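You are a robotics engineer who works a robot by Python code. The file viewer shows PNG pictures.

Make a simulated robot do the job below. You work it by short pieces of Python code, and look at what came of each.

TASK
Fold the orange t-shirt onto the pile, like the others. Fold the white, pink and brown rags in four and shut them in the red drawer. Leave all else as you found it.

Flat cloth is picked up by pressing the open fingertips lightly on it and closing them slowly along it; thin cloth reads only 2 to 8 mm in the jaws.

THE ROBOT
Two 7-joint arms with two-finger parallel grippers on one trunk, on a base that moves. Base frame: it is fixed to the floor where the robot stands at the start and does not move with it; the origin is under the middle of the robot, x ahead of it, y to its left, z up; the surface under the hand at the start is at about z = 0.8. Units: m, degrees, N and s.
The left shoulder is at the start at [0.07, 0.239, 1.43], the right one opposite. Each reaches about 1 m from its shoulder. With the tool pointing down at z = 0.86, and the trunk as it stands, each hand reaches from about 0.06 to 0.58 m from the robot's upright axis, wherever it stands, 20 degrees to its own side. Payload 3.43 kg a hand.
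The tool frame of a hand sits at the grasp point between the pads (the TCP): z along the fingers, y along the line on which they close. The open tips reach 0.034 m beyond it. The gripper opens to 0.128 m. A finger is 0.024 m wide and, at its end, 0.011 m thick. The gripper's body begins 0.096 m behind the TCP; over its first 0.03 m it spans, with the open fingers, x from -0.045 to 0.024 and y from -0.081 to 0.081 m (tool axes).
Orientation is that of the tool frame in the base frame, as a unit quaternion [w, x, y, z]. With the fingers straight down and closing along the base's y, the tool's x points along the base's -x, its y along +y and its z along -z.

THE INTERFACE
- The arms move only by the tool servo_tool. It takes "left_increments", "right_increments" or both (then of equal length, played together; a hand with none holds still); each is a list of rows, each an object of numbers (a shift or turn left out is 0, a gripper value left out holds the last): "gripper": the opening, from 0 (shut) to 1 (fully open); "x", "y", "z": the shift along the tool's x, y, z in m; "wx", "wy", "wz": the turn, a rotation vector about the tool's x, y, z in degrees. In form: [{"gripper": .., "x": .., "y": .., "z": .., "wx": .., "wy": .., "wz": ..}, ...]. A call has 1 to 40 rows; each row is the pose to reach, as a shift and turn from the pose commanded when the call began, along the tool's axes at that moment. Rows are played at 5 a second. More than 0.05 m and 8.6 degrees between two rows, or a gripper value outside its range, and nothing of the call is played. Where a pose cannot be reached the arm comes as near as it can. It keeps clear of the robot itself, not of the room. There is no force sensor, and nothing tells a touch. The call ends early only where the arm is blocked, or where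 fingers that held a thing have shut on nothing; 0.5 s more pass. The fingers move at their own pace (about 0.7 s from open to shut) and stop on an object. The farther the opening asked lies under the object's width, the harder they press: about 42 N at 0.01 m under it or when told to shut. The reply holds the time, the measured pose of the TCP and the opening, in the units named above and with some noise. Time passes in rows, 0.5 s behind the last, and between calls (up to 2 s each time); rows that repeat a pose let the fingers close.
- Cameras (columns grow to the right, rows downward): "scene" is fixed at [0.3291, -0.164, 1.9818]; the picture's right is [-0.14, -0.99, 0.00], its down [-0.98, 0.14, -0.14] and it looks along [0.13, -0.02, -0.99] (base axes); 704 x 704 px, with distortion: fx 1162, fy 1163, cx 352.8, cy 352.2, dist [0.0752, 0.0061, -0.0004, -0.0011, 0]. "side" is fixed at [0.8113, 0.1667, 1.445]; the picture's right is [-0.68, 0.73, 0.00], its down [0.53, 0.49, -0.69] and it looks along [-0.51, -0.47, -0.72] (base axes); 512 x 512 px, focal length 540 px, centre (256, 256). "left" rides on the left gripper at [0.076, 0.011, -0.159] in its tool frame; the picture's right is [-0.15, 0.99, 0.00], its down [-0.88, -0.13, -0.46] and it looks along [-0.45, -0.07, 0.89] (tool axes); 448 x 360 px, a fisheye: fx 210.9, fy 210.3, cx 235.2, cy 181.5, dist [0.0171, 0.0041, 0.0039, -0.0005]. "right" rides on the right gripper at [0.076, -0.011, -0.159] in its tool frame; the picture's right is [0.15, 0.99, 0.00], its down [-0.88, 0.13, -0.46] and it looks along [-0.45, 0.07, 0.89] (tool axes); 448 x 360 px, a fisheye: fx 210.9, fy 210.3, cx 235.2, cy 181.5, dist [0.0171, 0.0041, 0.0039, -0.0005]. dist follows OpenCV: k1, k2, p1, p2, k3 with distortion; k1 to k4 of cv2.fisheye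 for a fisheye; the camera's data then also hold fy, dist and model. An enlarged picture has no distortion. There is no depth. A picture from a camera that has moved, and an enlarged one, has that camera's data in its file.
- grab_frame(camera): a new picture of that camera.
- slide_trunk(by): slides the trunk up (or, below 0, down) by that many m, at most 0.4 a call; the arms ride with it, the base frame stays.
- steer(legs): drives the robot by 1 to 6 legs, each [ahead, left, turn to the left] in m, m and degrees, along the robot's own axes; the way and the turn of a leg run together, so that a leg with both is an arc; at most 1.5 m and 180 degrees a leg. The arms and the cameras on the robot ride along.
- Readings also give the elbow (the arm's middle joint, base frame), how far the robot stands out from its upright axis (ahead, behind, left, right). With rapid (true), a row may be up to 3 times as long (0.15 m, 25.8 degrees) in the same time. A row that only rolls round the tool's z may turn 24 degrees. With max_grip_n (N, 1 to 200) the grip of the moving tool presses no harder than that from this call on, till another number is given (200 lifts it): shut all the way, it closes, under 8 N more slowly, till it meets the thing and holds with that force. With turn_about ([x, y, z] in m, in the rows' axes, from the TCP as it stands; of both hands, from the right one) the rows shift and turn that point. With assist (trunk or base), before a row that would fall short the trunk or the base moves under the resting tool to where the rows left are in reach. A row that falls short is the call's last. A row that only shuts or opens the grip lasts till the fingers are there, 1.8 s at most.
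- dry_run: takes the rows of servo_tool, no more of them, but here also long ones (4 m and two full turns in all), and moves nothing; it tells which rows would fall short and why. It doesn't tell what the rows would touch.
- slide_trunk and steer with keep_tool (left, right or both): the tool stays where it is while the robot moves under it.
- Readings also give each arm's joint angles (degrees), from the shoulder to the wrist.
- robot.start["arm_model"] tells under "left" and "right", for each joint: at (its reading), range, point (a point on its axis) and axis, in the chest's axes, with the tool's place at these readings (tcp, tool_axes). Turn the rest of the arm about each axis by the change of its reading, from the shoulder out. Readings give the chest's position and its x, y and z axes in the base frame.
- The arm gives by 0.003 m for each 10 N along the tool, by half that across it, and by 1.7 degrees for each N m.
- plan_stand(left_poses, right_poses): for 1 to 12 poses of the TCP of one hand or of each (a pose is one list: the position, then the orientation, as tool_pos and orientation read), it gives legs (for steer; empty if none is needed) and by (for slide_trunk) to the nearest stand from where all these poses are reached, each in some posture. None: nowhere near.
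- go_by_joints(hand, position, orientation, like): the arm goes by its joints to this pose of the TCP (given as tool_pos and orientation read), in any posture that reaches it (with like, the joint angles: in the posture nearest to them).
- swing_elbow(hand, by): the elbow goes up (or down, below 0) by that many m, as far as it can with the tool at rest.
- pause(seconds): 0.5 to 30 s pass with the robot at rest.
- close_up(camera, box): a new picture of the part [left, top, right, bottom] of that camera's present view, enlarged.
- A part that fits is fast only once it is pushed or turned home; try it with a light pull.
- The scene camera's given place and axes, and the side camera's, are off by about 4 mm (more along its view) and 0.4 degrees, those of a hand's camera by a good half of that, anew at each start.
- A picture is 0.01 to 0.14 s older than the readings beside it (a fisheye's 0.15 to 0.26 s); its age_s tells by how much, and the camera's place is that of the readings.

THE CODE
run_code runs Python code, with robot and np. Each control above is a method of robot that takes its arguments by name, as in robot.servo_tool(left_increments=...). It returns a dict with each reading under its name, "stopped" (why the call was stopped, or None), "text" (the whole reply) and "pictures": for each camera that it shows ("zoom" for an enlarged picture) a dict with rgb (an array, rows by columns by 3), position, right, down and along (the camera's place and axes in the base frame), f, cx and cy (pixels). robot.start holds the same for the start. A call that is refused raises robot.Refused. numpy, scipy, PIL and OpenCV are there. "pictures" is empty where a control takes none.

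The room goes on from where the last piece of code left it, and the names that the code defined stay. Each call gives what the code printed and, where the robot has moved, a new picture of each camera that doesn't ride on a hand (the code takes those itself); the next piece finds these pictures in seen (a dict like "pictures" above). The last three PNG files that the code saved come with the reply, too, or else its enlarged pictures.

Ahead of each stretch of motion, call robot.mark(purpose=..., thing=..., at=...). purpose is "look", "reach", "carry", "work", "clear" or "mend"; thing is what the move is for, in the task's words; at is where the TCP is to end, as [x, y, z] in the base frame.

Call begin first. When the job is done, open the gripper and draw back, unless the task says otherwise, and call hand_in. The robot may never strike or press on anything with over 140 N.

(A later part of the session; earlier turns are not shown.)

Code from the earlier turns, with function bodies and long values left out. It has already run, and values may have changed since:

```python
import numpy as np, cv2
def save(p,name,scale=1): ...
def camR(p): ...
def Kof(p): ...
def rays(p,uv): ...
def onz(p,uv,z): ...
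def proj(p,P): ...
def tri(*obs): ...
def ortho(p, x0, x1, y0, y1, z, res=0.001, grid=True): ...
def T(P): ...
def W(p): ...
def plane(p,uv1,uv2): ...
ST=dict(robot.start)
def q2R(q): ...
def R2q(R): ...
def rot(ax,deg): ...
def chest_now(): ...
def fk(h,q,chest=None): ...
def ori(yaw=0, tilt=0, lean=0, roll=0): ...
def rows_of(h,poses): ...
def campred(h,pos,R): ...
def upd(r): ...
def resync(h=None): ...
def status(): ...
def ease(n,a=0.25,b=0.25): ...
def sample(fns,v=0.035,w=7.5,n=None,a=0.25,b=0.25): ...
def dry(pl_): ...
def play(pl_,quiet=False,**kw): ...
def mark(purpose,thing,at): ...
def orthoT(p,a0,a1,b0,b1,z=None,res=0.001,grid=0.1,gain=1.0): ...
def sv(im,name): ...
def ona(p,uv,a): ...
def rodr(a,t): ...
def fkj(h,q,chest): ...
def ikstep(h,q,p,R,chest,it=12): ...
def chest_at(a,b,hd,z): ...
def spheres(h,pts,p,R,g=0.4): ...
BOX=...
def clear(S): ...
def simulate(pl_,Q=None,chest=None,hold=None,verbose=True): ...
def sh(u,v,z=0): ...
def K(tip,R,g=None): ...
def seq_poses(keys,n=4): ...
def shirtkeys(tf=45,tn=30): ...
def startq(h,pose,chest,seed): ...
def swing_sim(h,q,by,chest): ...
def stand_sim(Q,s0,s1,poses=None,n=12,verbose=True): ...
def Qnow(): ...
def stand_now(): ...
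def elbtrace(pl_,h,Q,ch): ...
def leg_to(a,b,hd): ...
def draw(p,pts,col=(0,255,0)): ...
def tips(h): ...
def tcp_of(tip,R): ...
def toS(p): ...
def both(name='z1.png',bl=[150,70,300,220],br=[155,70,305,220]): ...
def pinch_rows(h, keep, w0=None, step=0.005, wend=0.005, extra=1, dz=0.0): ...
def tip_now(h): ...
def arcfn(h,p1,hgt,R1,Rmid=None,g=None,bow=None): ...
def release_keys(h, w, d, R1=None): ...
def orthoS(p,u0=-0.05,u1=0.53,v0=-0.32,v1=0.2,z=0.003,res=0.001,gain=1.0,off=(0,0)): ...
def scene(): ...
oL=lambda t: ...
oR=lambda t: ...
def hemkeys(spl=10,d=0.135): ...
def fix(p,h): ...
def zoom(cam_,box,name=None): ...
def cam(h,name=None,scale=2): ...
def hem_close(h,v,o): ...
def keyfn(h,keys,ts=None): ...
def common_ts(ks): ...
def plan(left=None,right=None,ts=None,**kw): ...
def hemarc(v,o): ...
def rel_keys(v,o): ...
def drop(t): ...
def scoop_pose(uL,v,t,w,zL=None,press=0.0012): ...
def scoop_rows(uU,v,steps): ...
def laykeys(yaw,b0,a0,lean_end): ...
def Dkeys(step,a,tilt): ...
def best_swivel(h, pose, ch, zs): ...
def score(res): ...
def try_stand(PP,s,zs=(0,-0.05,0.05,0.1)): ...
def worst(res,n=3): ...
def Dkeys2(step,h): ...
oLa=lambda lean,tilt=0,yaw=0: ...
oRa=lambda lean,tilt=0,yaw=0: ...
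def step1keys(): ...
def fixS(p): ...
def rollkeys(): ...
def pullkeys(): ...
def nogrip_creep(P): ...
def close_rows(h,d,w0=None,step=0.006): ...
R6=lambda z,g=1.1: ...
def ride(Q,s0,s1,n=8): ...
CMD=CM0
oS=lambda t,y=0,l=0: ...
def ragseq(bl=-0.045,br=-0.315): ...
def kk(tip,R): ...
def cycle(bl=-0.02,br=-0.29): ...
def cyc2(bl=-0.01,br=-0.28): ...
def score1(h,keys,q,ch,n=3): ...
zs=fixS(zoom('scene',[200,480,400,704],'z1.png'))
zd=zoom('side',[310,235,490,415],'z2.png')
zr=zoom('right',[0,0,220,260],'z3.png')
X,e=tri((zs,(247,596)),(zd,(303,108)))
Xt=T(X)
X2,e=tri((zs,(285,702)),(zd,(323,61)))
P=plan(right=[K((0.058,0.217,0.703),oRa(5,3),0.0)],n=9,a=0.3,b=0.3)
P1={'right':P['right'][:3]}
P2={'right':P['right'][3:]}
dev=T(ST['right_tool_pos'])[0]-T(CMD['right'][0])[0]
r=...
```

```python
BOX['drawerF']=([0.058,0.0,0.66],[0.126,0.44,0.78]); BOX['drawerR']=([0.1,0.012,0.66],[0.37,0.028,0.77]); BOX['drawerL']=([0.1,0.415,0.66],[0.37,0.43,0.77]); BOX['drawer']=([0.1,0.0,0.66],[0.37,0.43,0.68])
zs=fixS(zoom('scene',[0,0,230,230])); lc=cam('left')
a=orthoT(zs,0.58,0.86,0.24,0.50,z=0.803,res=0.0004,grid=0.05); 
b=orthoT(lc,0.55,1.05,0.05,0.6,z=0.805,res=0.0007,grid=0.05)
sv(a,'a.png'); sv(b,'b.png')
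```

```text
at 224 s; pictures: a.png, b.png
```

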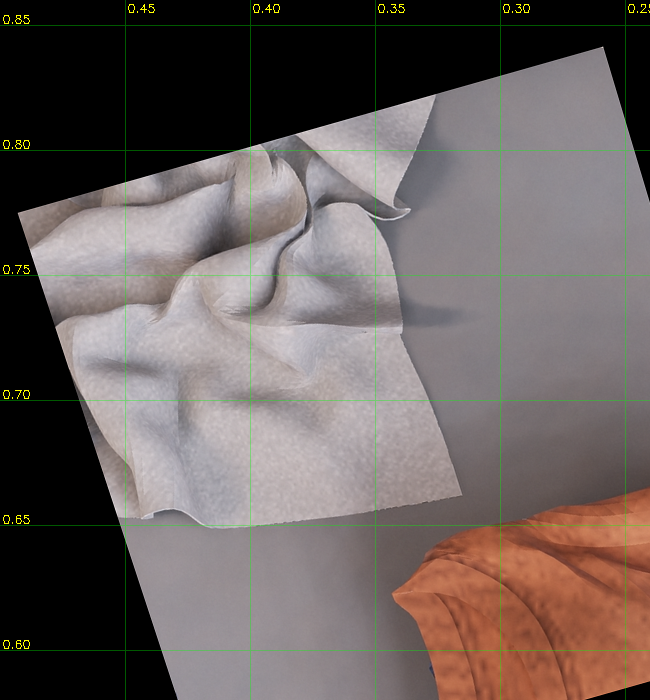

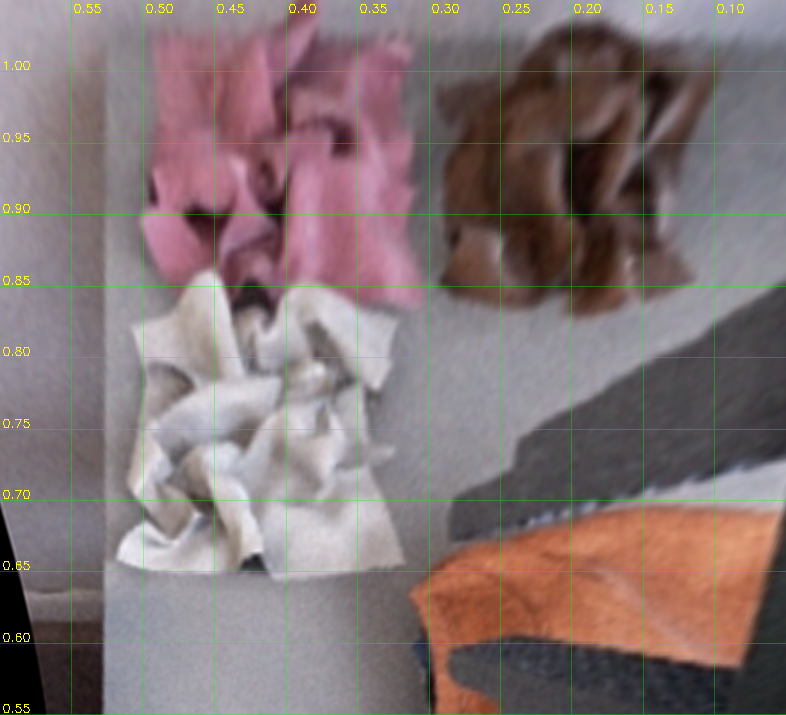

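```python
def U(deg): return np.array([np.cos(np.radians(deg)),np.sin(np.radians(deg)),0])
def corner_tip(C,hd,w=0.030,inset=0.014,z=0.7995):
    # fingertip centre for a pinch along heading hd (pointing into the cloth); outer pad face 'inset' inside point C
    p=np.array([C[0],C[1],0])+U(hd)*(inset+w/2); p[2]=z; return p
g30=0.030/0.128
C0=(0.662,0.316); Rg=ori(-32,16,0,0); tg=corner_tip(C0,58); print(tg)
# right: let go and draw back; left: towards the corner
kR=[K((0.064,0.217,0.703),oRa(5,3),0.026/0.128),K((0.058,0.215,0.80),oRa(5,3)),K((0.12,0.10,0.85),oRa(5,5)),K((0.24,-0.14,0.85),oRa(0,10),g30)]
kL=[K(tip_now('left'),CMD['left'][1]),K((0.60,0.36,0.95),ori(-60,22,-5,15)),K((0.655,0.35,0.89),ori(-35,18,0,0)),K(tg+[-0.006,0.004,0.045],Rg,g30)]
P=plan(left=kL,right=kR,ts=[0.14,0.4,0.65,1.0])
Q,res=simulate(P); d=dry(P)
keysL=[(tcp_of(tg+[0,0,0.045],Rg),Rg),kk(tg,Rg),kk((0.72,0.30,0.835),ori(-30,25)),kk((0.76,0.10,0.835),ori(-25,35,-5)),kk((0.75,-0.12,0.835),ori(-35,40,-5)),kk((0.64,-0.23,0.835),ori(-45,35)),kk((0.48,-0.25,0.82),ori(-55,25))]
Q3,res=simulate({'left':seq_poses(keysL,5)},Q)
```

```text
[0.6774 0.3406 0.7995]
sim 27 rows: {'left lim': (8.69, 4, 'j4'), 'left shelf': (0.024, 11, 'body'), 'right lim': (6.766, 14, 'j6'), 'right drawerF': (0.041, 4, 'body'), 'right trunk': (-0.078, 0, '')}
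   left [ 34.  51. -46.  83.  57. -67.   7.] elbow [0.3375 0.5657 1.1678]
   right [ 47.  41. -96. 132.  33. -85. -13.] elbow [ 0.0872 -0.4623  1.1588]
27 rows: every row is in reach
sim 30 rows: {'left pile': (0.032, 4, 'body'), 'left shelf': (0.036, 0, 'wrist')}
   left [ 41.  -5. -63.  68.  24. -70.  23.] elbow [0.3244 0.1639 1.081 ]
at 224 s; pictures: scene, side
```

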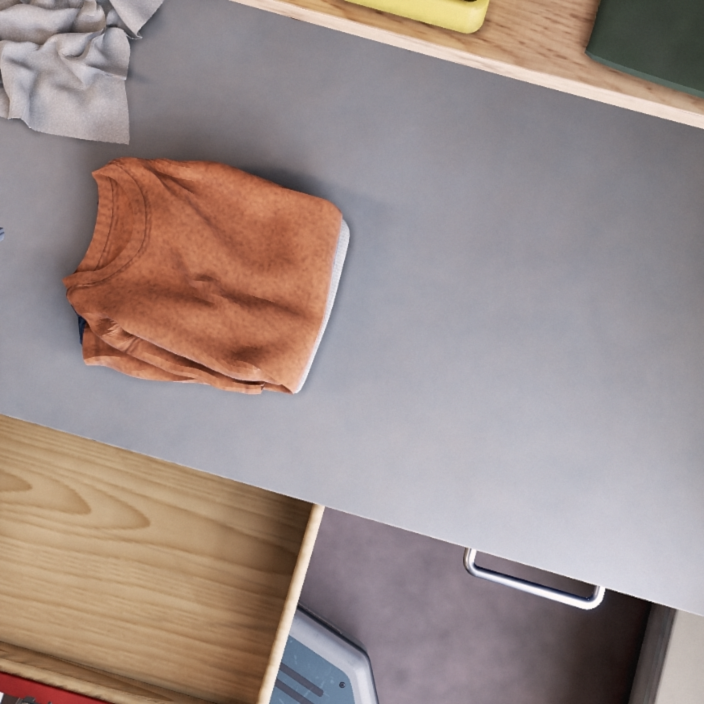

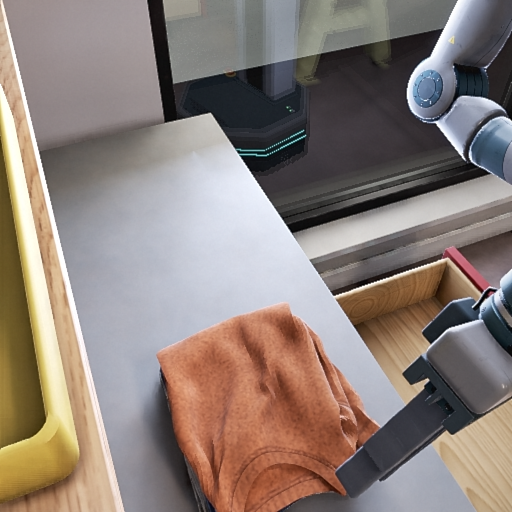

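```python
kL=[K(tip_now('left'),CMD['left'][1]),K((0.575,0.365,0.94),ori(-60,22,-5,15)),K((0.645,0.36,0.885),ori(-35,18,0,0)),K(tg+[-0.006,0.006,0.04],Rg,g30)]
P=plan(left=kL,right=kR,ts=[0.14,0.4,0.65,1.0],v=0.04,w=8)
Q,res=simulate(P)
mark('reach','white rag',tcp_of(tg+[-0.006,0.006,0.04],Rg))
r=play(P)
zl=zoom('left',[150,70,300,220]); 
im=zl['rgb'].copy()
for u,v in proj(zl,W([[0.662,0.316,0.802],list(tg)])): cv2.circle(im,(int(u),int(v)),3,(0,255,0),-1)
sv(cv2.resize(im,None,fx=1.6,fy=1.6),'z1.png')
```

```text
sim 24 rows: {'left lim': (8.69, 3, 'j4'), 'left shelf': (0.039, 21, 'wrist'), 'right lim': (6.83, 12, 'j6'), 'right drawerF': (0.041, 4, 'body'), 'right trunk': (-0.078, 0, '')}
   left [ 34.  51. -46.  83.  57. -66.   7.] elbow [0.3373 0.5657 1.1675]
   right [ 47.  41. -96. 132.  33. -85. -13.] elbow [ 0.0873 -0.4623  1.1589]
t 229.3 stopped None robot [-0.069   0.0982] -17.6 chest z 1.394
  left tcp [0.6713 0.3458 0.876 ] cmd [0.6724 0.346  0.8752] rerr 0.3 w 0.03 elb [0.333  0.5609 1.168 ] [33.1, 51.3, -44.8, 82.9, 57.4, -65.9, 6.0]
  right tcp [ 0.2332 -0.1406  0.8839] cmd [ 0.2341 -0.14    0.8835] rerr 0.2 w 0.0292 elb [ 0.0923 -0.4637  1.155 ] [47.3, 39.9, -96.5, 131.7, 33.0, -85.4, -12.1]
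at 229 s; pictures: scene, side, z1.png
```

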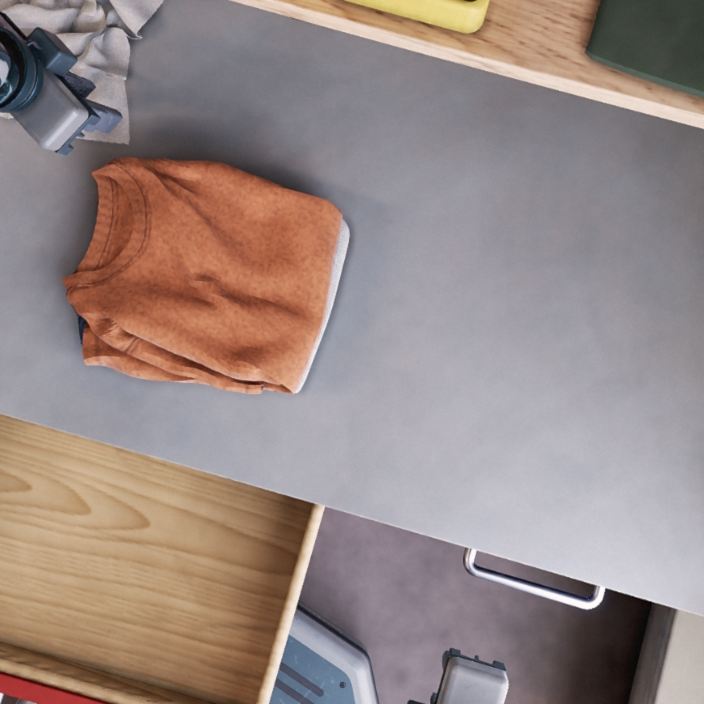

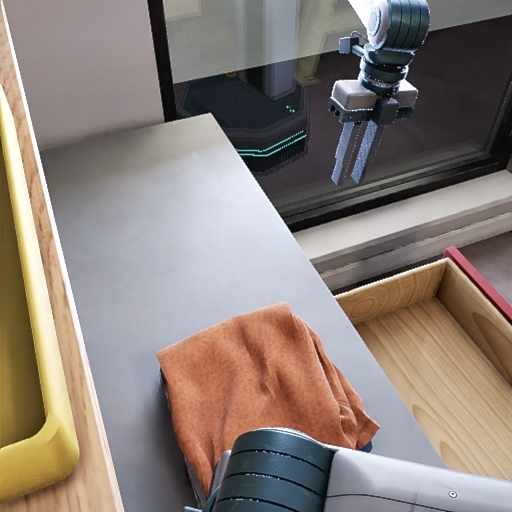

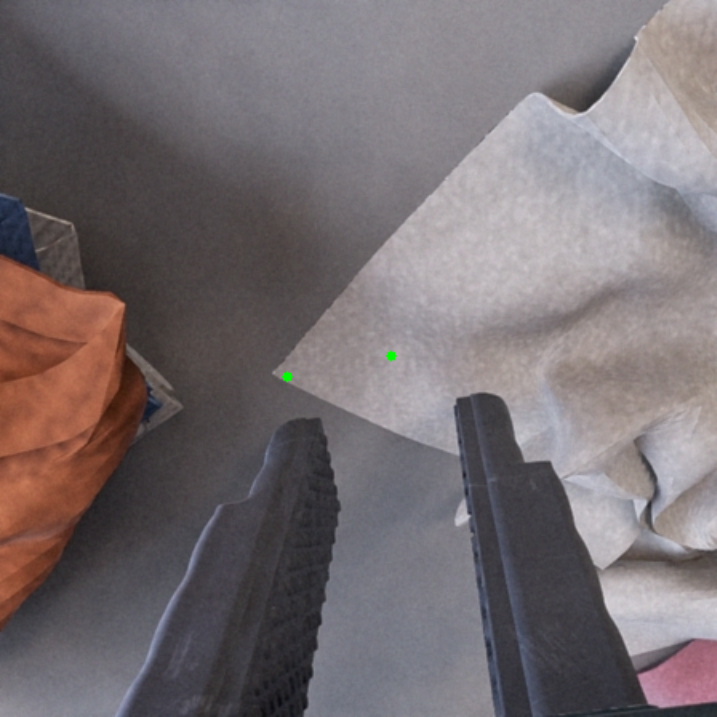

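```python
Cc=T(onz(zl,[[273/1.6,374/1.6]],0.802))[0]; print(Cc)
tg=corner_tip(Cc,58,inset=0.014,z=0.7995)
mark('reach','white rag',tcp_of(tg,Rg))
P=plan(left=[K(tg,Rg,g30)],n=4,a=0.2,b=0.7)
sav=list(CMD['left']); CMD['left']=[P['left'][-1][0],Rg]; pr=pinch_rows('left',U(58),extra=0); CMD['left']=sav
P['left']+=pr
r=play(P)
zl=zoom('left',[150,70,300,220],'z1.png')
```

```text
[0.6591 0.3139 0.802 ]
t 231.4 stopped None robot [-0.069   0.0982] -17.6 chest z 1.394
  left tcp [0.6815 0.3469 0.8371] cmd [0.6821 0.3484 0.8352] rerr 0.5 w 0.0019 elb [0.3366 0.5406 1.151 ] [33.0, 47.8, -45.3, 75.1, 57.3, -62.1, 1.4]
  right tcp [ 0.233  -0.1406  0.8838] cmd [ 0.2341 -0.14    0.8835] rerr 0.2 w 0.0292 elb [ 0.0929 -0.4624  1.155 ] [47.3, 39.9, -96.5, 131.7, 32.9, -85.4, -12.1]
at 231 s; pictures: scene, side, z1.png
```

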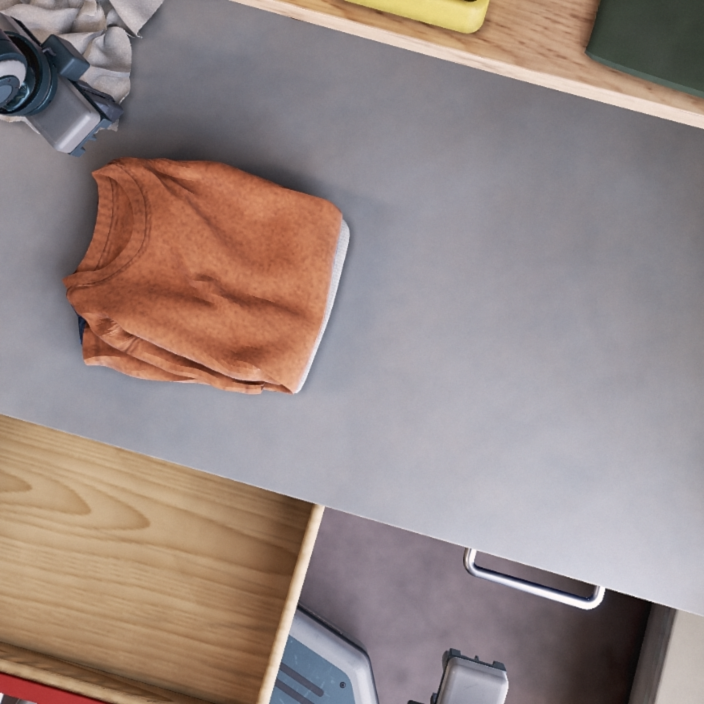

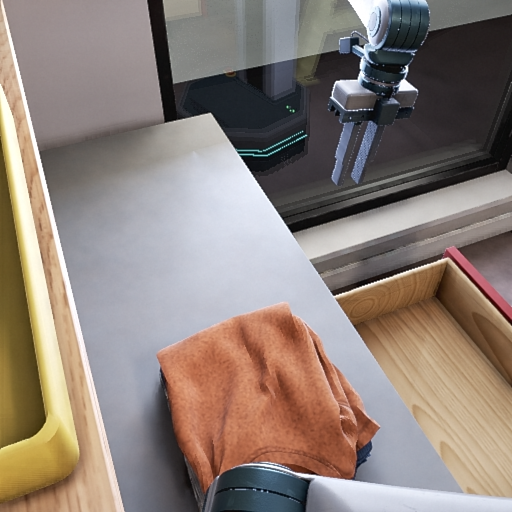

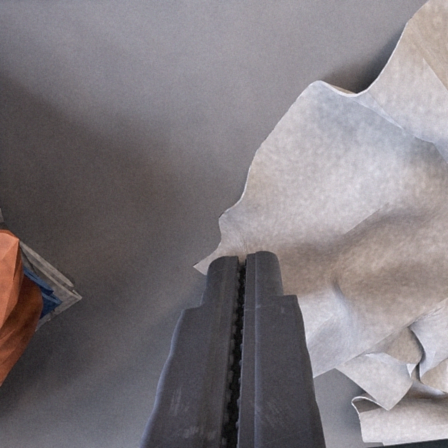

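```python
mark('carry','white rag',tcp_of((0.74,-0.13,0.835),ori(-35,40,-5)))
P=plan(left=[K((0.715,0.315,0.835),ori(-30,24),0.0),K((0.755,0.12,0.84),ori(-25,35,-5)),K((0.74,-0.13,0.835),ori(-35,40,-5))],v=0.035)
Q,res=simulate(P); r=play(P); lc=cam('left','c.png')
```

```text
sim 20 rows: {'left pile': (0.035, 0, 'body'), 'left shelf': (0.039, 5, 'wrist')}
   left [ 47.   5. -50.  50.  28. -43.  20.] elbow [0.3841 0.2234 1.1145]
t 235.9 stopped None robot [-0.0689  0.0982] -17.6 chest z 1.3941
  left tcp [ 0.7295 -0.1222  0.8692] cmd [ 0.7307 -0.1199  0.868 ] rerr 0.4 w 0.0019 elb [0.3829 0.2217 1.114 ] [46.5, 4.8, -49.9, 50.8, 27.7, -44.5, 21.1]
  right tcp [ 0.2328 -0.1417  0.8836] cmd [ 0.2341 -0.14    0.8835] rerr 0.2 w 0.0292 elb [ 0.092  -0.4628  1.154 ] [47.2, 39.9, -96.6, 131.8, 32.8, -85.5, -12.0]
at 236 s; pictures: scene, side, c.png
```

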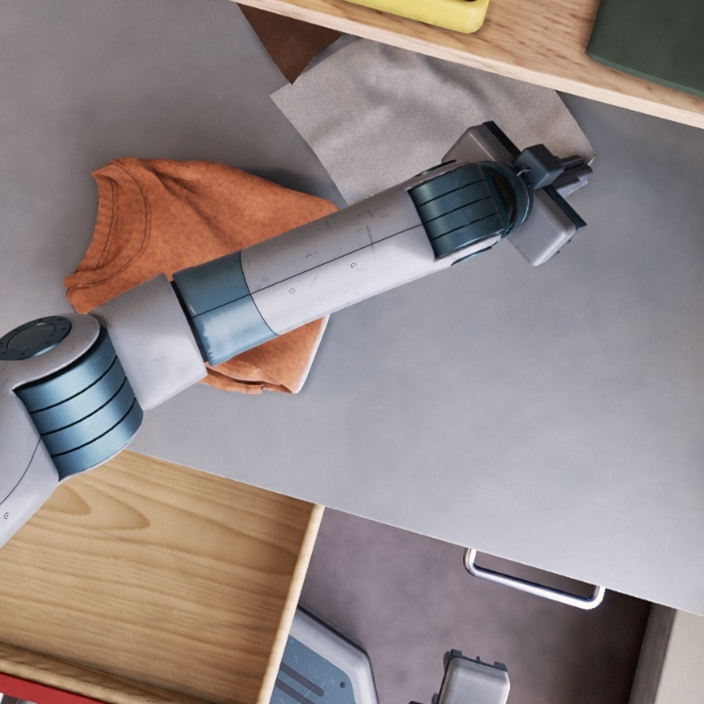

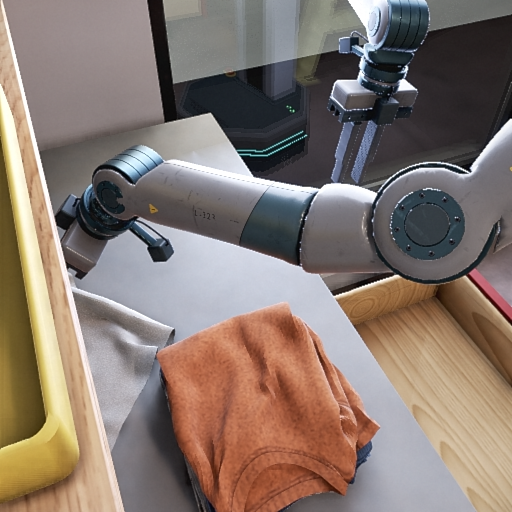

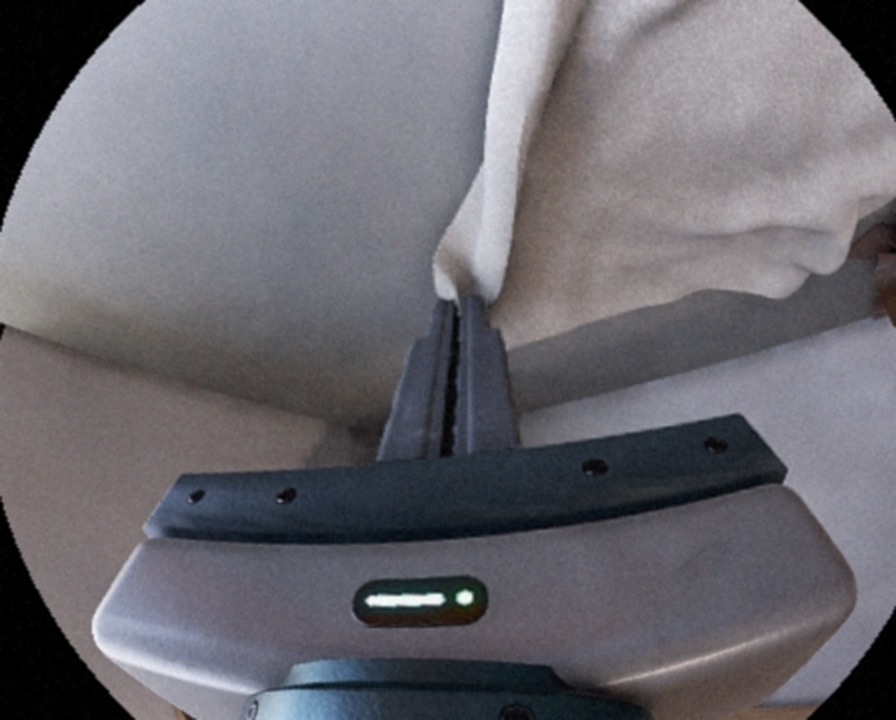

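```python
s=fixS(scene()); sd=robot.grab_frame(camera='side')['pictures']['side']
a=orthoT(s,0.5,1.0,-0.25,0.4,z=0.803,res=0.001,grid=0.1); b=orthoT(lc,0.5,1.0,-0.25,0.4,z=0.803,res=0.001,grid=0.1); c_=orthoT(sd,0.5,1.0,-0.25,0.4,z=0.803,res=0.001,grid=0.1)
sv(np.hstack([a,b]),'a.png'); sv(c_,'b.png')
```

```text
at 236 s; pictures: a.png, b.png
```

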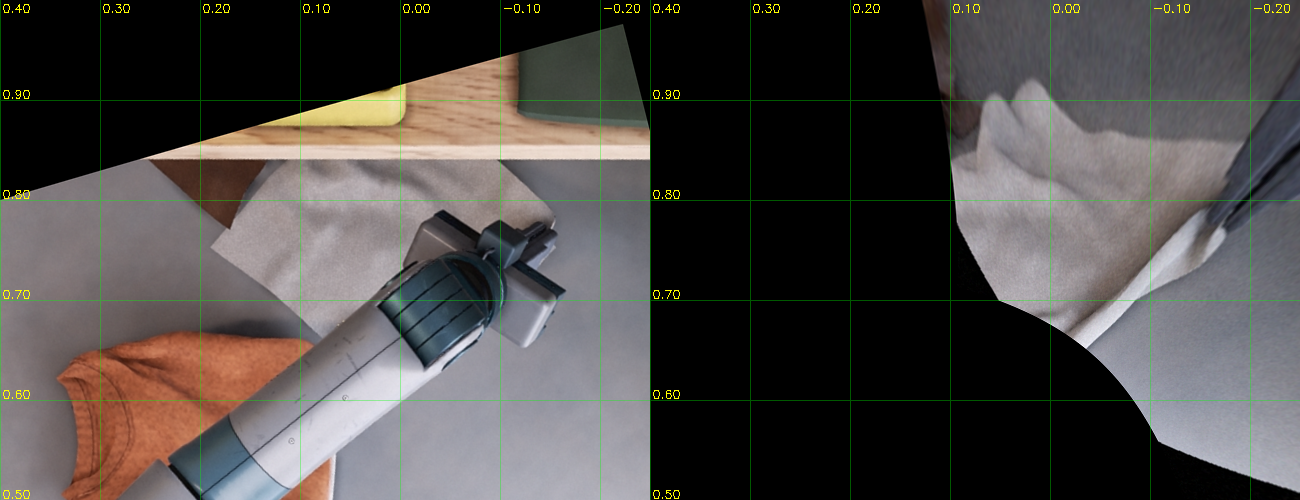

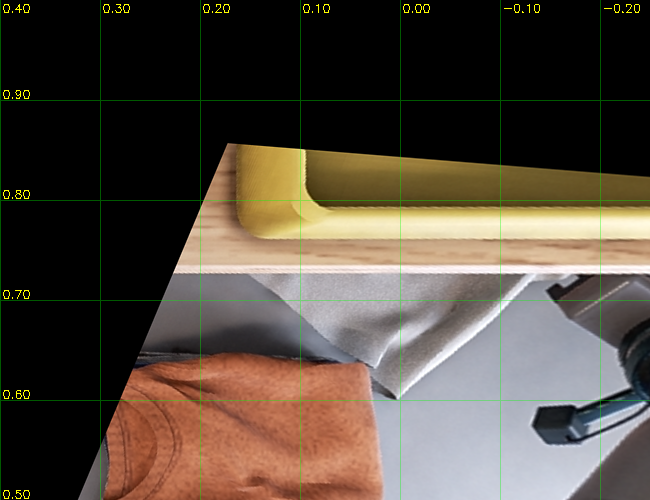

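```python
kL=[K((0.715,-0.215,0.83),ori(-40,41,-5),0.0),K((0.61,-0.27,0.822),ori(-45,35)),K((0.465,-0.275,0.812),ori(-45,25))]
P=plan(left=kL,v=0.03,b=0.35)
Q,res=simulate(P); d=dry(P)
if 'every row' in d['text'] and res['arms'][0]>0.015:
    mark('carry','white rag',kL[-1][0]); r=play(P)
    s=fixS(scene()); lc=cam('left'); rc=cam('right')
    sv(np.hstack([orthoT(p,0.35,0.95,-0.4,0.2,z=0.803,res=0.001,grid=0.1) for p in (s,rc)]),'a.png')
```

```text
sim 17 rows: {'left lim': (12.547, 16, 'j2'), 'arms': (0.02, 16, 'fore/body')}
   left [ 38. -10. -62.  64.  15. -71.  34.] elbow [0.2964 0.1273 1.0776]
17 rows: every row is in reach
t 240.7 stopped None robot [-0.069   0.0982] -17.6 chest z 1.3941
  left tcp [ 0.4607 -0.2715  0.8487] cmd [ 0.4619 -0.2719  0.8475] rerr 0.3 w 0.0019 elb [0.296  0.1269 1.078 ] [38.6, -10.3, -62.2, 64.6, 15.0, -71.5, 34.4]
  right tcp [ 0.2327 -0.1418  0.8836] cmd [ 0.2341 -0.14    0.8835] rerr 0.3 w 0.0292 elb [ 0.0929 -0.4624  1.154 ] [47.3, 39.8, -96.6, 131.7, 32.9, -85.5, -12.0]
at 241 s; pictures: scene, side, a.png
```

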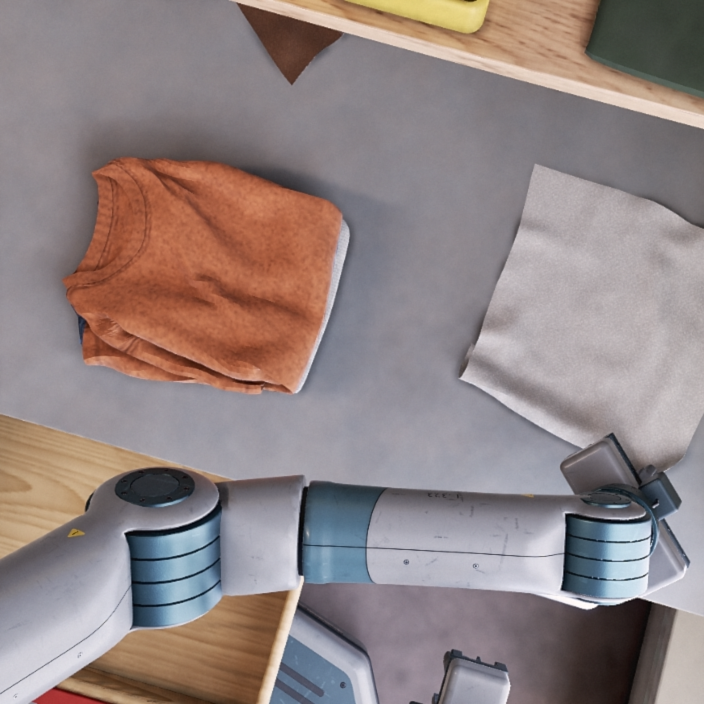

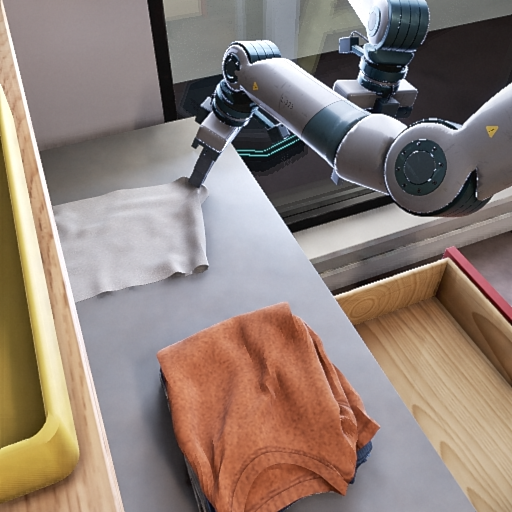

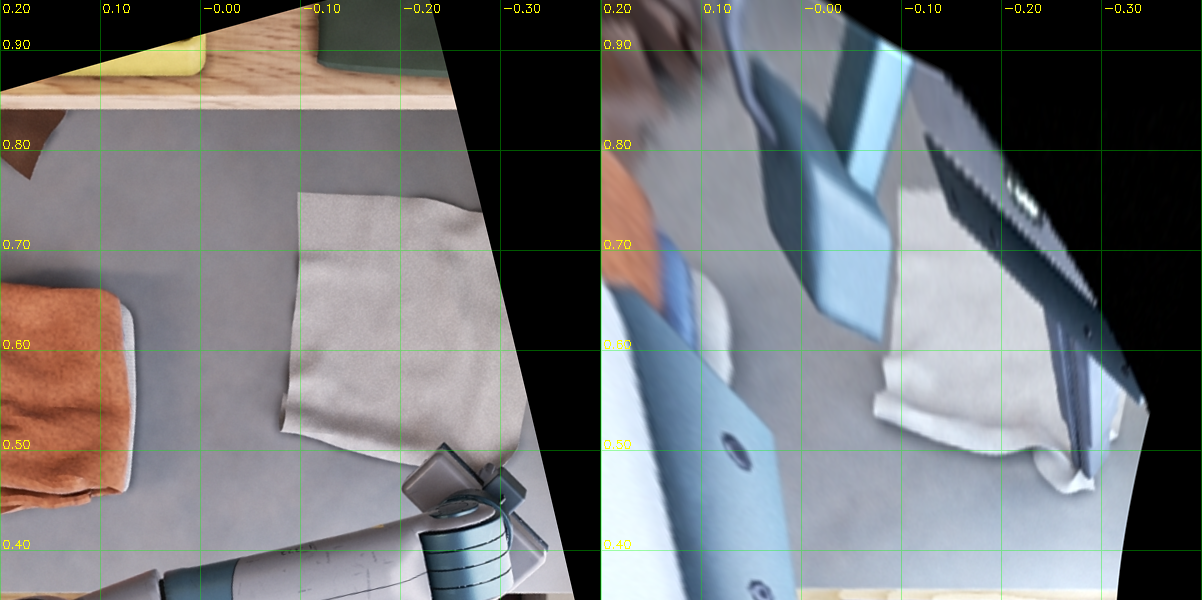

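```python
zl=zoom('left',[230,20,448,240]); zl2=zoom('left',[150,70,300,220])
sv(np.hstack([orthoT(p,0.40,0.85,-0.45,0.0,z=0.803,res=0.0007,grid=0.05) for p in (lc,seen['side'])]),'a.png')
sv(np.hstack([zl['rgb'],zl2['rgb']]),'b.png')
```

```text
at 241 s; pictures: a.png, b.png
```

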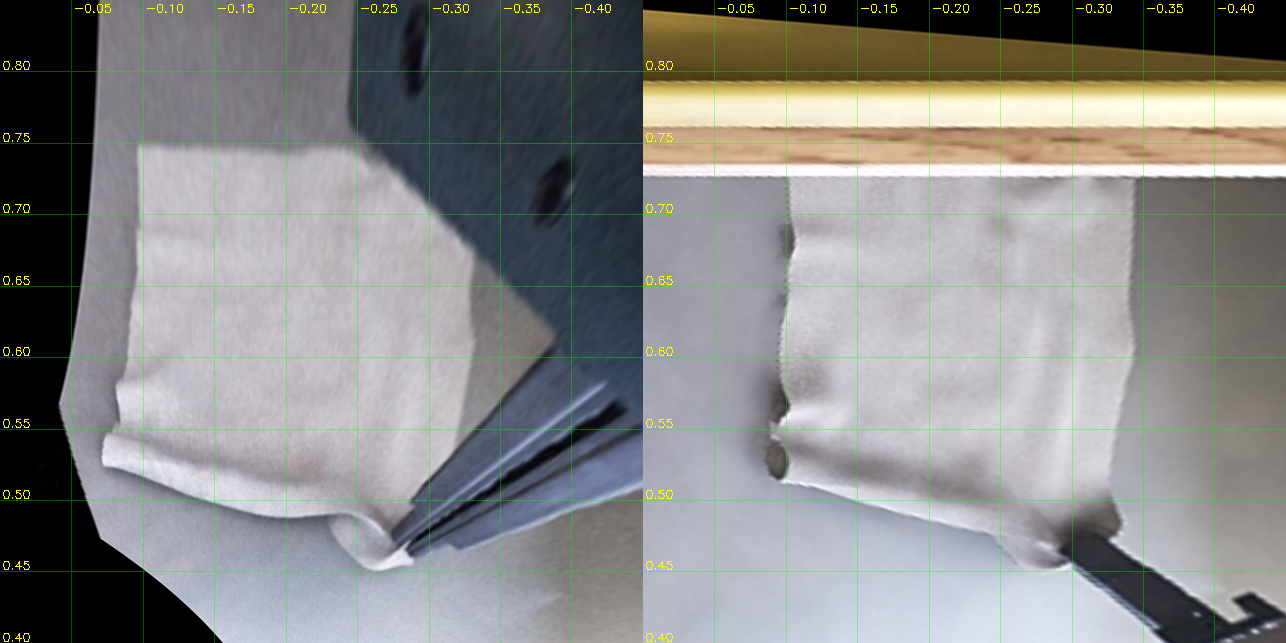

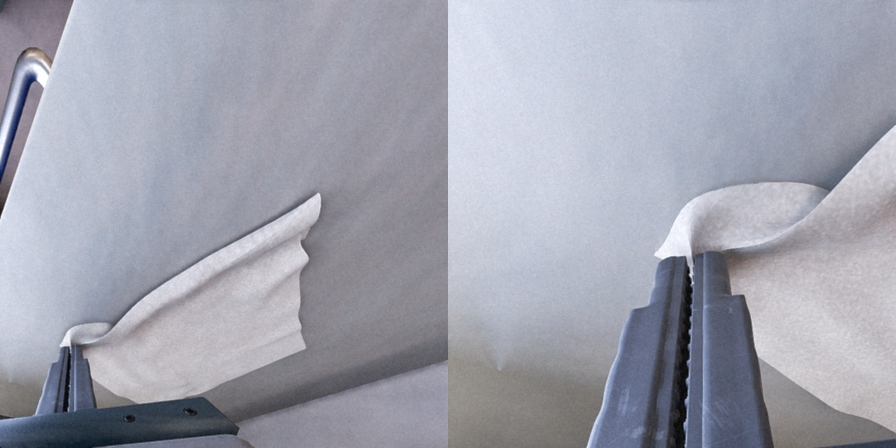

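```python
def unpinch_rows(h,keep,w1=0.034,n=3,p=None,R=None):
    if p is None: p,R=CMD[h]
    y=R[:,1]; s=0 if keep is None else np.sign(y@W(keep))
    return [(p-s*y*(w-0.003)/2,R,w/0.128) for w in np.linspace(0.003,w1,n+1)[1:]]
Re=ori(-55,10)
kL=[K((0.425,-0.272,0.808),ori(-52,15),0.0),K((0.402,-0.268,0.8003),Re)]
P=plan(left=kL,v=0.02,w=5,b=0.4)
P['left']+=unpinch_rows('left',U(35),p=P['left'][-1][0],R=Re)
Q,res=simulate(P); d=dry(P)
if 'every row' in d['text'] and res['arms'][0]>0.012:
    mark('carry','white rag',kL[-1][0]); r=play(P)
    s=fixS(scene()); lc=cam('left')
    sv(np.hstack([orthoT(p,0.33,0.78,-0.42,0.03,z=0.803,res=0.0007,grid=0.05) for p in (s,lc)]),'a.png')
```

```text
sim 8 rows: {'left lim': (6.357, 7, 'j2'), 'arms': (-0.002, 7, 'fore/body')}
   left [ 41. -17. -64.  56.  25. -81.  24.] elbow [0.2852 0.0831 1.0995]
8 rows: every row is in reach
at 241 s; pictures: scene, side
```

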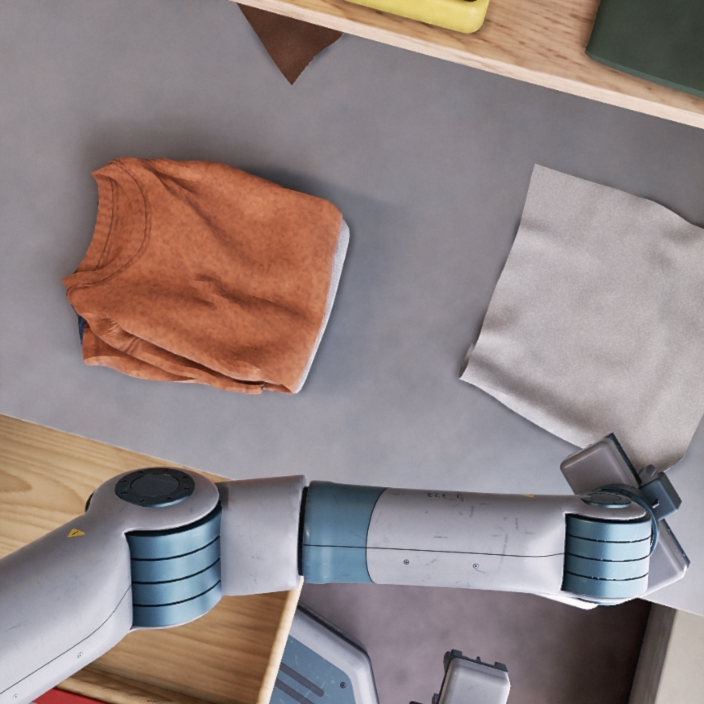

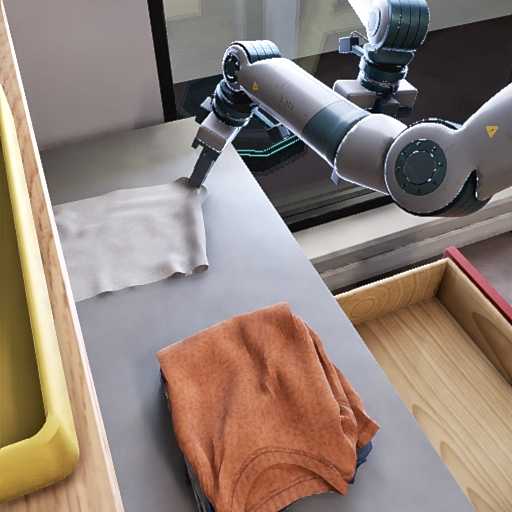

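```python
Re=ori(-55,16)
kL=[K((0.425,-0.272,0.808),ori(-52,20),0.0),K((0.402,-0.268,0.8003),Re)]
kR=[K((0.205,-0.15,0.81),oRa(0,10)),K((0.19,-0.155,0.79),oRa(0,10))]
P=plan(left=kL,right=kR,v=0.022,w=5,b=0.4)
P['left']+=unpinch_rows('left',U(35),p=P['left'][-1][0],R=Re); P['right']+=[P['right'][-1]]*3
Q,res=simulate(P); d=dry(P)
if 'every row' in d['text'] and res['arms'][0]>0.015:
    mark('carry','white rag',kL[-1][0]); r=play(P)
    s=fixS(scene()); lc=cam('left')
    sv(np.hstack([orthoT(p,0.33,0.78,-0.42,0.03,z=0.803,res=0.0007,grid=0.05) for p in (s,lc)]),'a.png')
```

```text
sim 8 rows: {'left lim': (9.988, 7, 'j2'), 'right lim': (12.678, 0, 'j4'), 'arms': (0.028, 0, 'fore/body')}
   left [ 38. -13. -65.  64.  22. -78.  27.] elbow [0.2835 0.1103 1.0793]
   right [  40.   44. -101.  129.   23.  -79.  -12.] elbow [ 0.0438 -0.4717  1.1387]
8 rows: every row is in reach
t 243.5 stopped None robot [-0.0689  0.0982] -17.6 chest z 1.3942
  left tcp [ 0.3883 -0.278   0.8373] cmd [ 0.39   -0.2779  0.836 ] rerr 0.3 w 0.034 elb [0.28   0.1088 1.078 ] [37.6, -13.2, -64.9, 64.6, 21.0, -78.4, 26.4]
  right tcp [ 0.1831 -0.1556  0.8228] cmd [ 0.1841 -0.155   0.8235] rerr 0.2 w 0.0292 elb [ 0.0434 -0.4692  1.134 ] [39.7, 43.3, -100.5, 128.5, 22.5, -79.1, -12.1]
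at 244 s; pictures: scene, side, a.png
```

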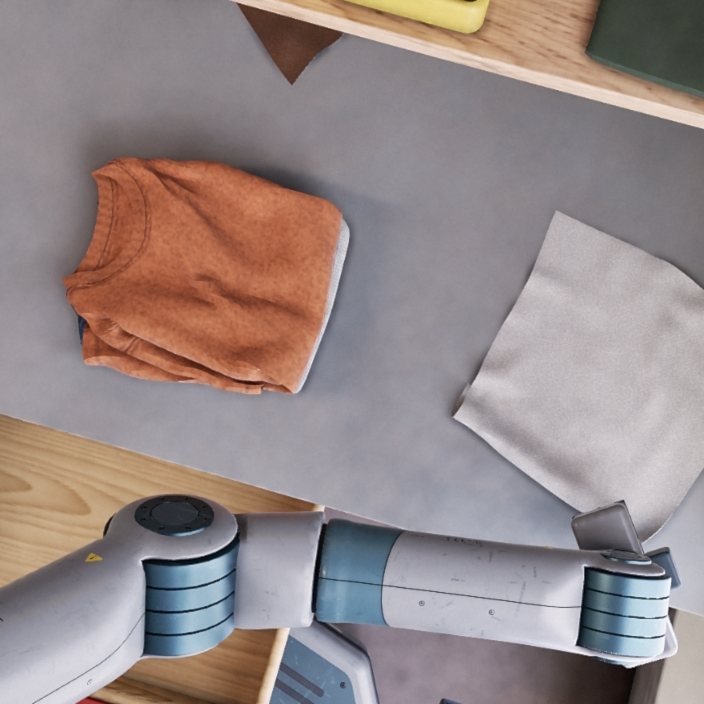

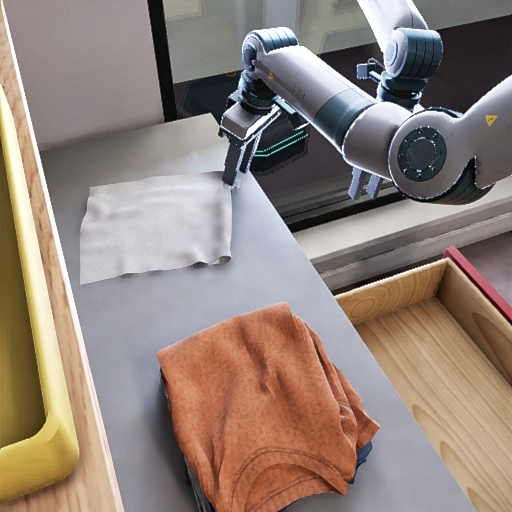

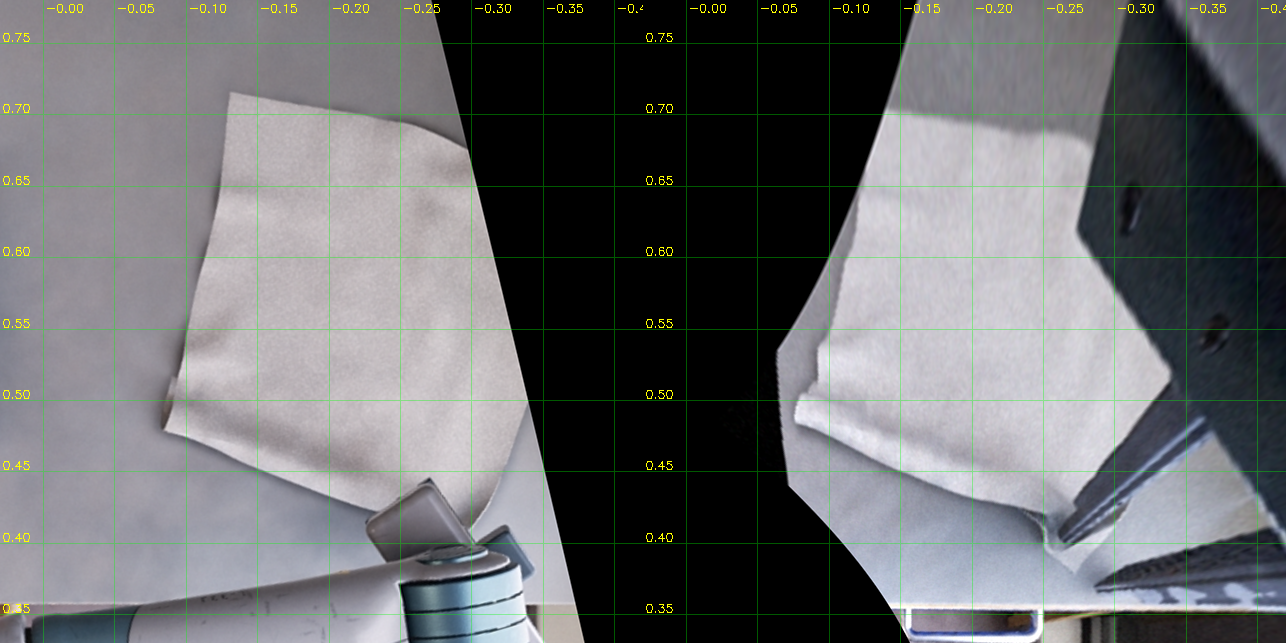

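```python
zd=zoom('side',[70,140,270,310]); zl=zoom('left',[180,60,340,220])
sv(cv2.resize(zd['rgb'],None,fx=1.8,fy=1.8,interpolation=cv2.INTER_CUBIC),'a.png'); sv(cv2.resize(zl['rgb'],None,fx=1.6,fy=1.6,interpolation=cv2.INTER_CUBIC),'b.png')
sv(orthoT(zd,0.33,0.78,-0.45,0.0,z=0.803,res=0.0007,grid=0.05),'c.png')
```

```text
at 244 s; pictures: a.png, b.png, c.png
```

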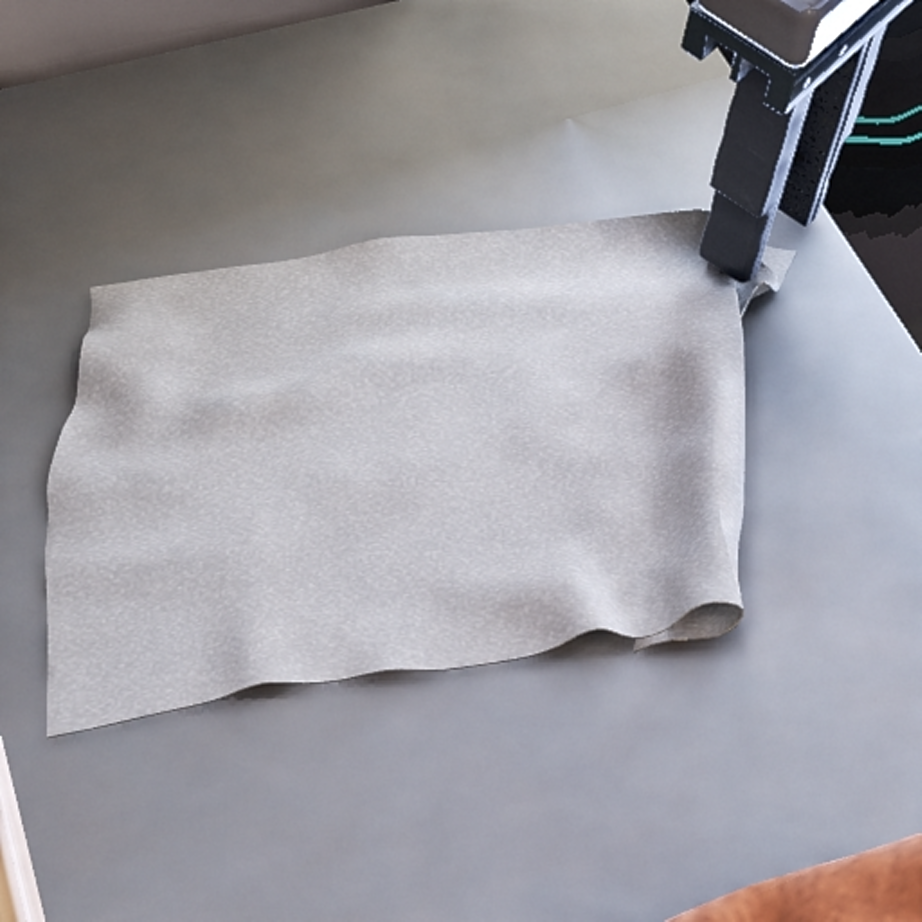

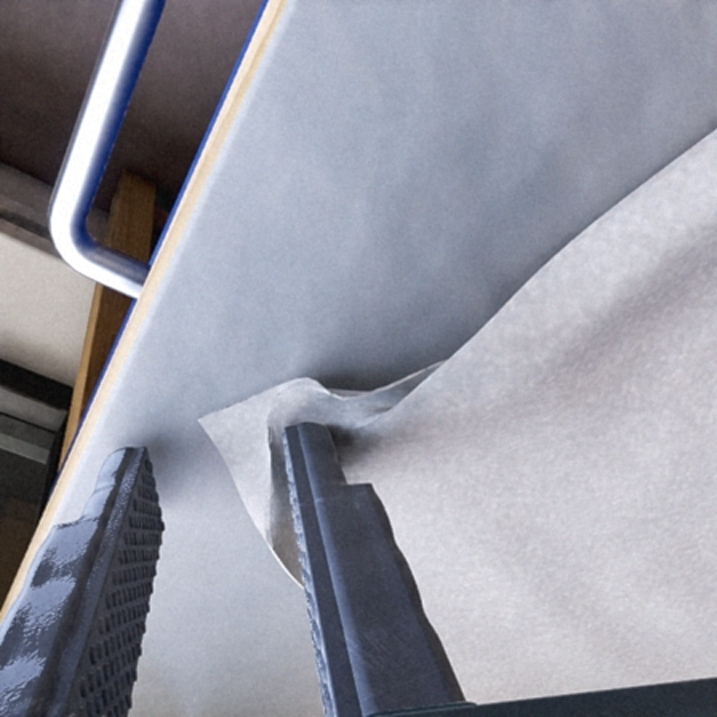

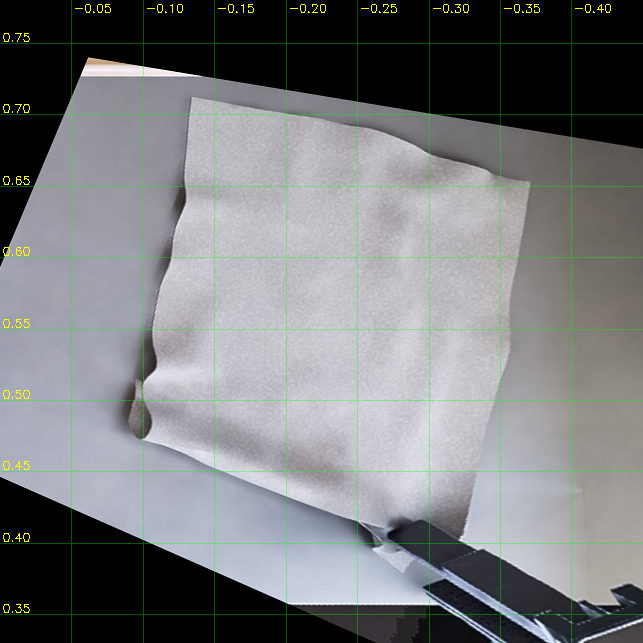

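```python
def side_tip(C,yaw,side,w=0.030,inset=0.006,back=0.018,z=0.7995):
    # far corner C, pinched across its side edge; side=+1: left corner, -1: right corner
    p=np.array([C[0],C[1],0])-U(yaw)*back-side*U(yaw+90)*(inset+w/2); p[2]=z; return p
C2=(0.715,-0.131); C3=(0.656,-0.369); yw=-11
tL=side_tip(C2,yw,1); tR=side_tip(C3,yw,-1); RL=ori(yw,35); RR=ori(yw,35); print(tL,tR,np.linalg.norm(tL-tR))
up=np.array([-0.012,0.002,0.035])
kL=[K((0.40,-0.268,0.84),ori(-52,18)),K((0.54,-0.17,0.87),ori(-30,28)),K((0.64,-0.135,0.86),ori(-15,33)),K(tL+up,RL,g30)]
kR=[K(tip_now('right'),CMD['right'][1]),K((0.24,-0.24,0.86),ori(0,15,0,-70)),K((0.47,-0.33,0.875),ori(-8,30,0,-30)),K(tR+up,RR,g30)]
P=plan(left=kL,right=kR,ts=[0.1,0.35,0.7,1],v=0.042,w=8)
Q,res=simulate(P); d=dry(P); print(elbtrace(P,'right',Qnow(),chest_now())[:,1].min())
def pair(c,yaw,sep): c=np.array(c,float); return c+U(yaw+90)*sep/2,c-U(yaw+90)*sep/2
sep=0.185
way=[((0.60,-0.235,0.93),-8,42),((0.58,-0.22,1.06),-5,52),((0.66,-0.21,1.115),-3,55),((0.60,-0.21,1.0),-3,50),((0.42,-0.21,0.87),-3,40),((0.52,-0.21,0.89),-3,38),((0.62,-0.21,0.805),-3,35)]
L=[kk(tL+up,RL),kk(tL,RL)]+[kk(pair(c,y,sep)[0],ori(y,t)) for c,y,t in way]; R=[kk(tR+up,RR),kk(tR,RR)]+[kk(pair(c,y,sep)[1],ori(y,t)) for c,y,t in way]
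PP={'left':seq_poses(L,4),'right':seq_poses(R,4)}; simulate(PP,Q); print(elbtrace(PP,'right',Q,chest_now())[3::4])
```

```text
[ 0.6933 -0.1482  0.7995] [ 0.6423 -0.345   0.7995] 0.2032699189930181
sim 25 rows: {'left lim': (9.936, 0, 'j2'), 'right lim': (10.658, 7, 'j4'), 'right glass': (0.013, 10, 'up'), 'arms': (0.02, 24, 'body/body')}
   left [ 44.  -4. -50.  54.   2. -66.  55.] elbow [0.3479 0.1635 1.102 ]
   right [ 47.  26. -63.  69.  32. -51.  39.] elbow [ 0.1642 -0.3941  1.1368]
25 rows: every row is in reach
-0.5266826645986312
sim 32 rows: {'left lim': (12.336, 11, 'j6'), 'arms': (0.001, 31, 'body/body')}
   left [ 36.  -2. -52.  64.  -5. -74.  65.] elbow [0.3131 0.1875 1.0626]
   right [ 46.  26. -67.  70.  33. -47.  35.] elbow [ 0.1556 -0.3903  1.1255]
[[ 0.1783 -0.3708  1.1291]
 [ 0.1096 -0.4493  1.151 ]
 [ 0.0891 -0.4833  1.1831]
 [ 0.1534 -0.4588  1.2065]
 [ 0.102  -0.4627  1.1627]
 [-0.0223 -0.489   1.1396]
 [ 0.0655 -0.4652  1.1421]
 [ 0.1556 -0.3903  1.1255]]
at 244 s; pictures: scene, side
```

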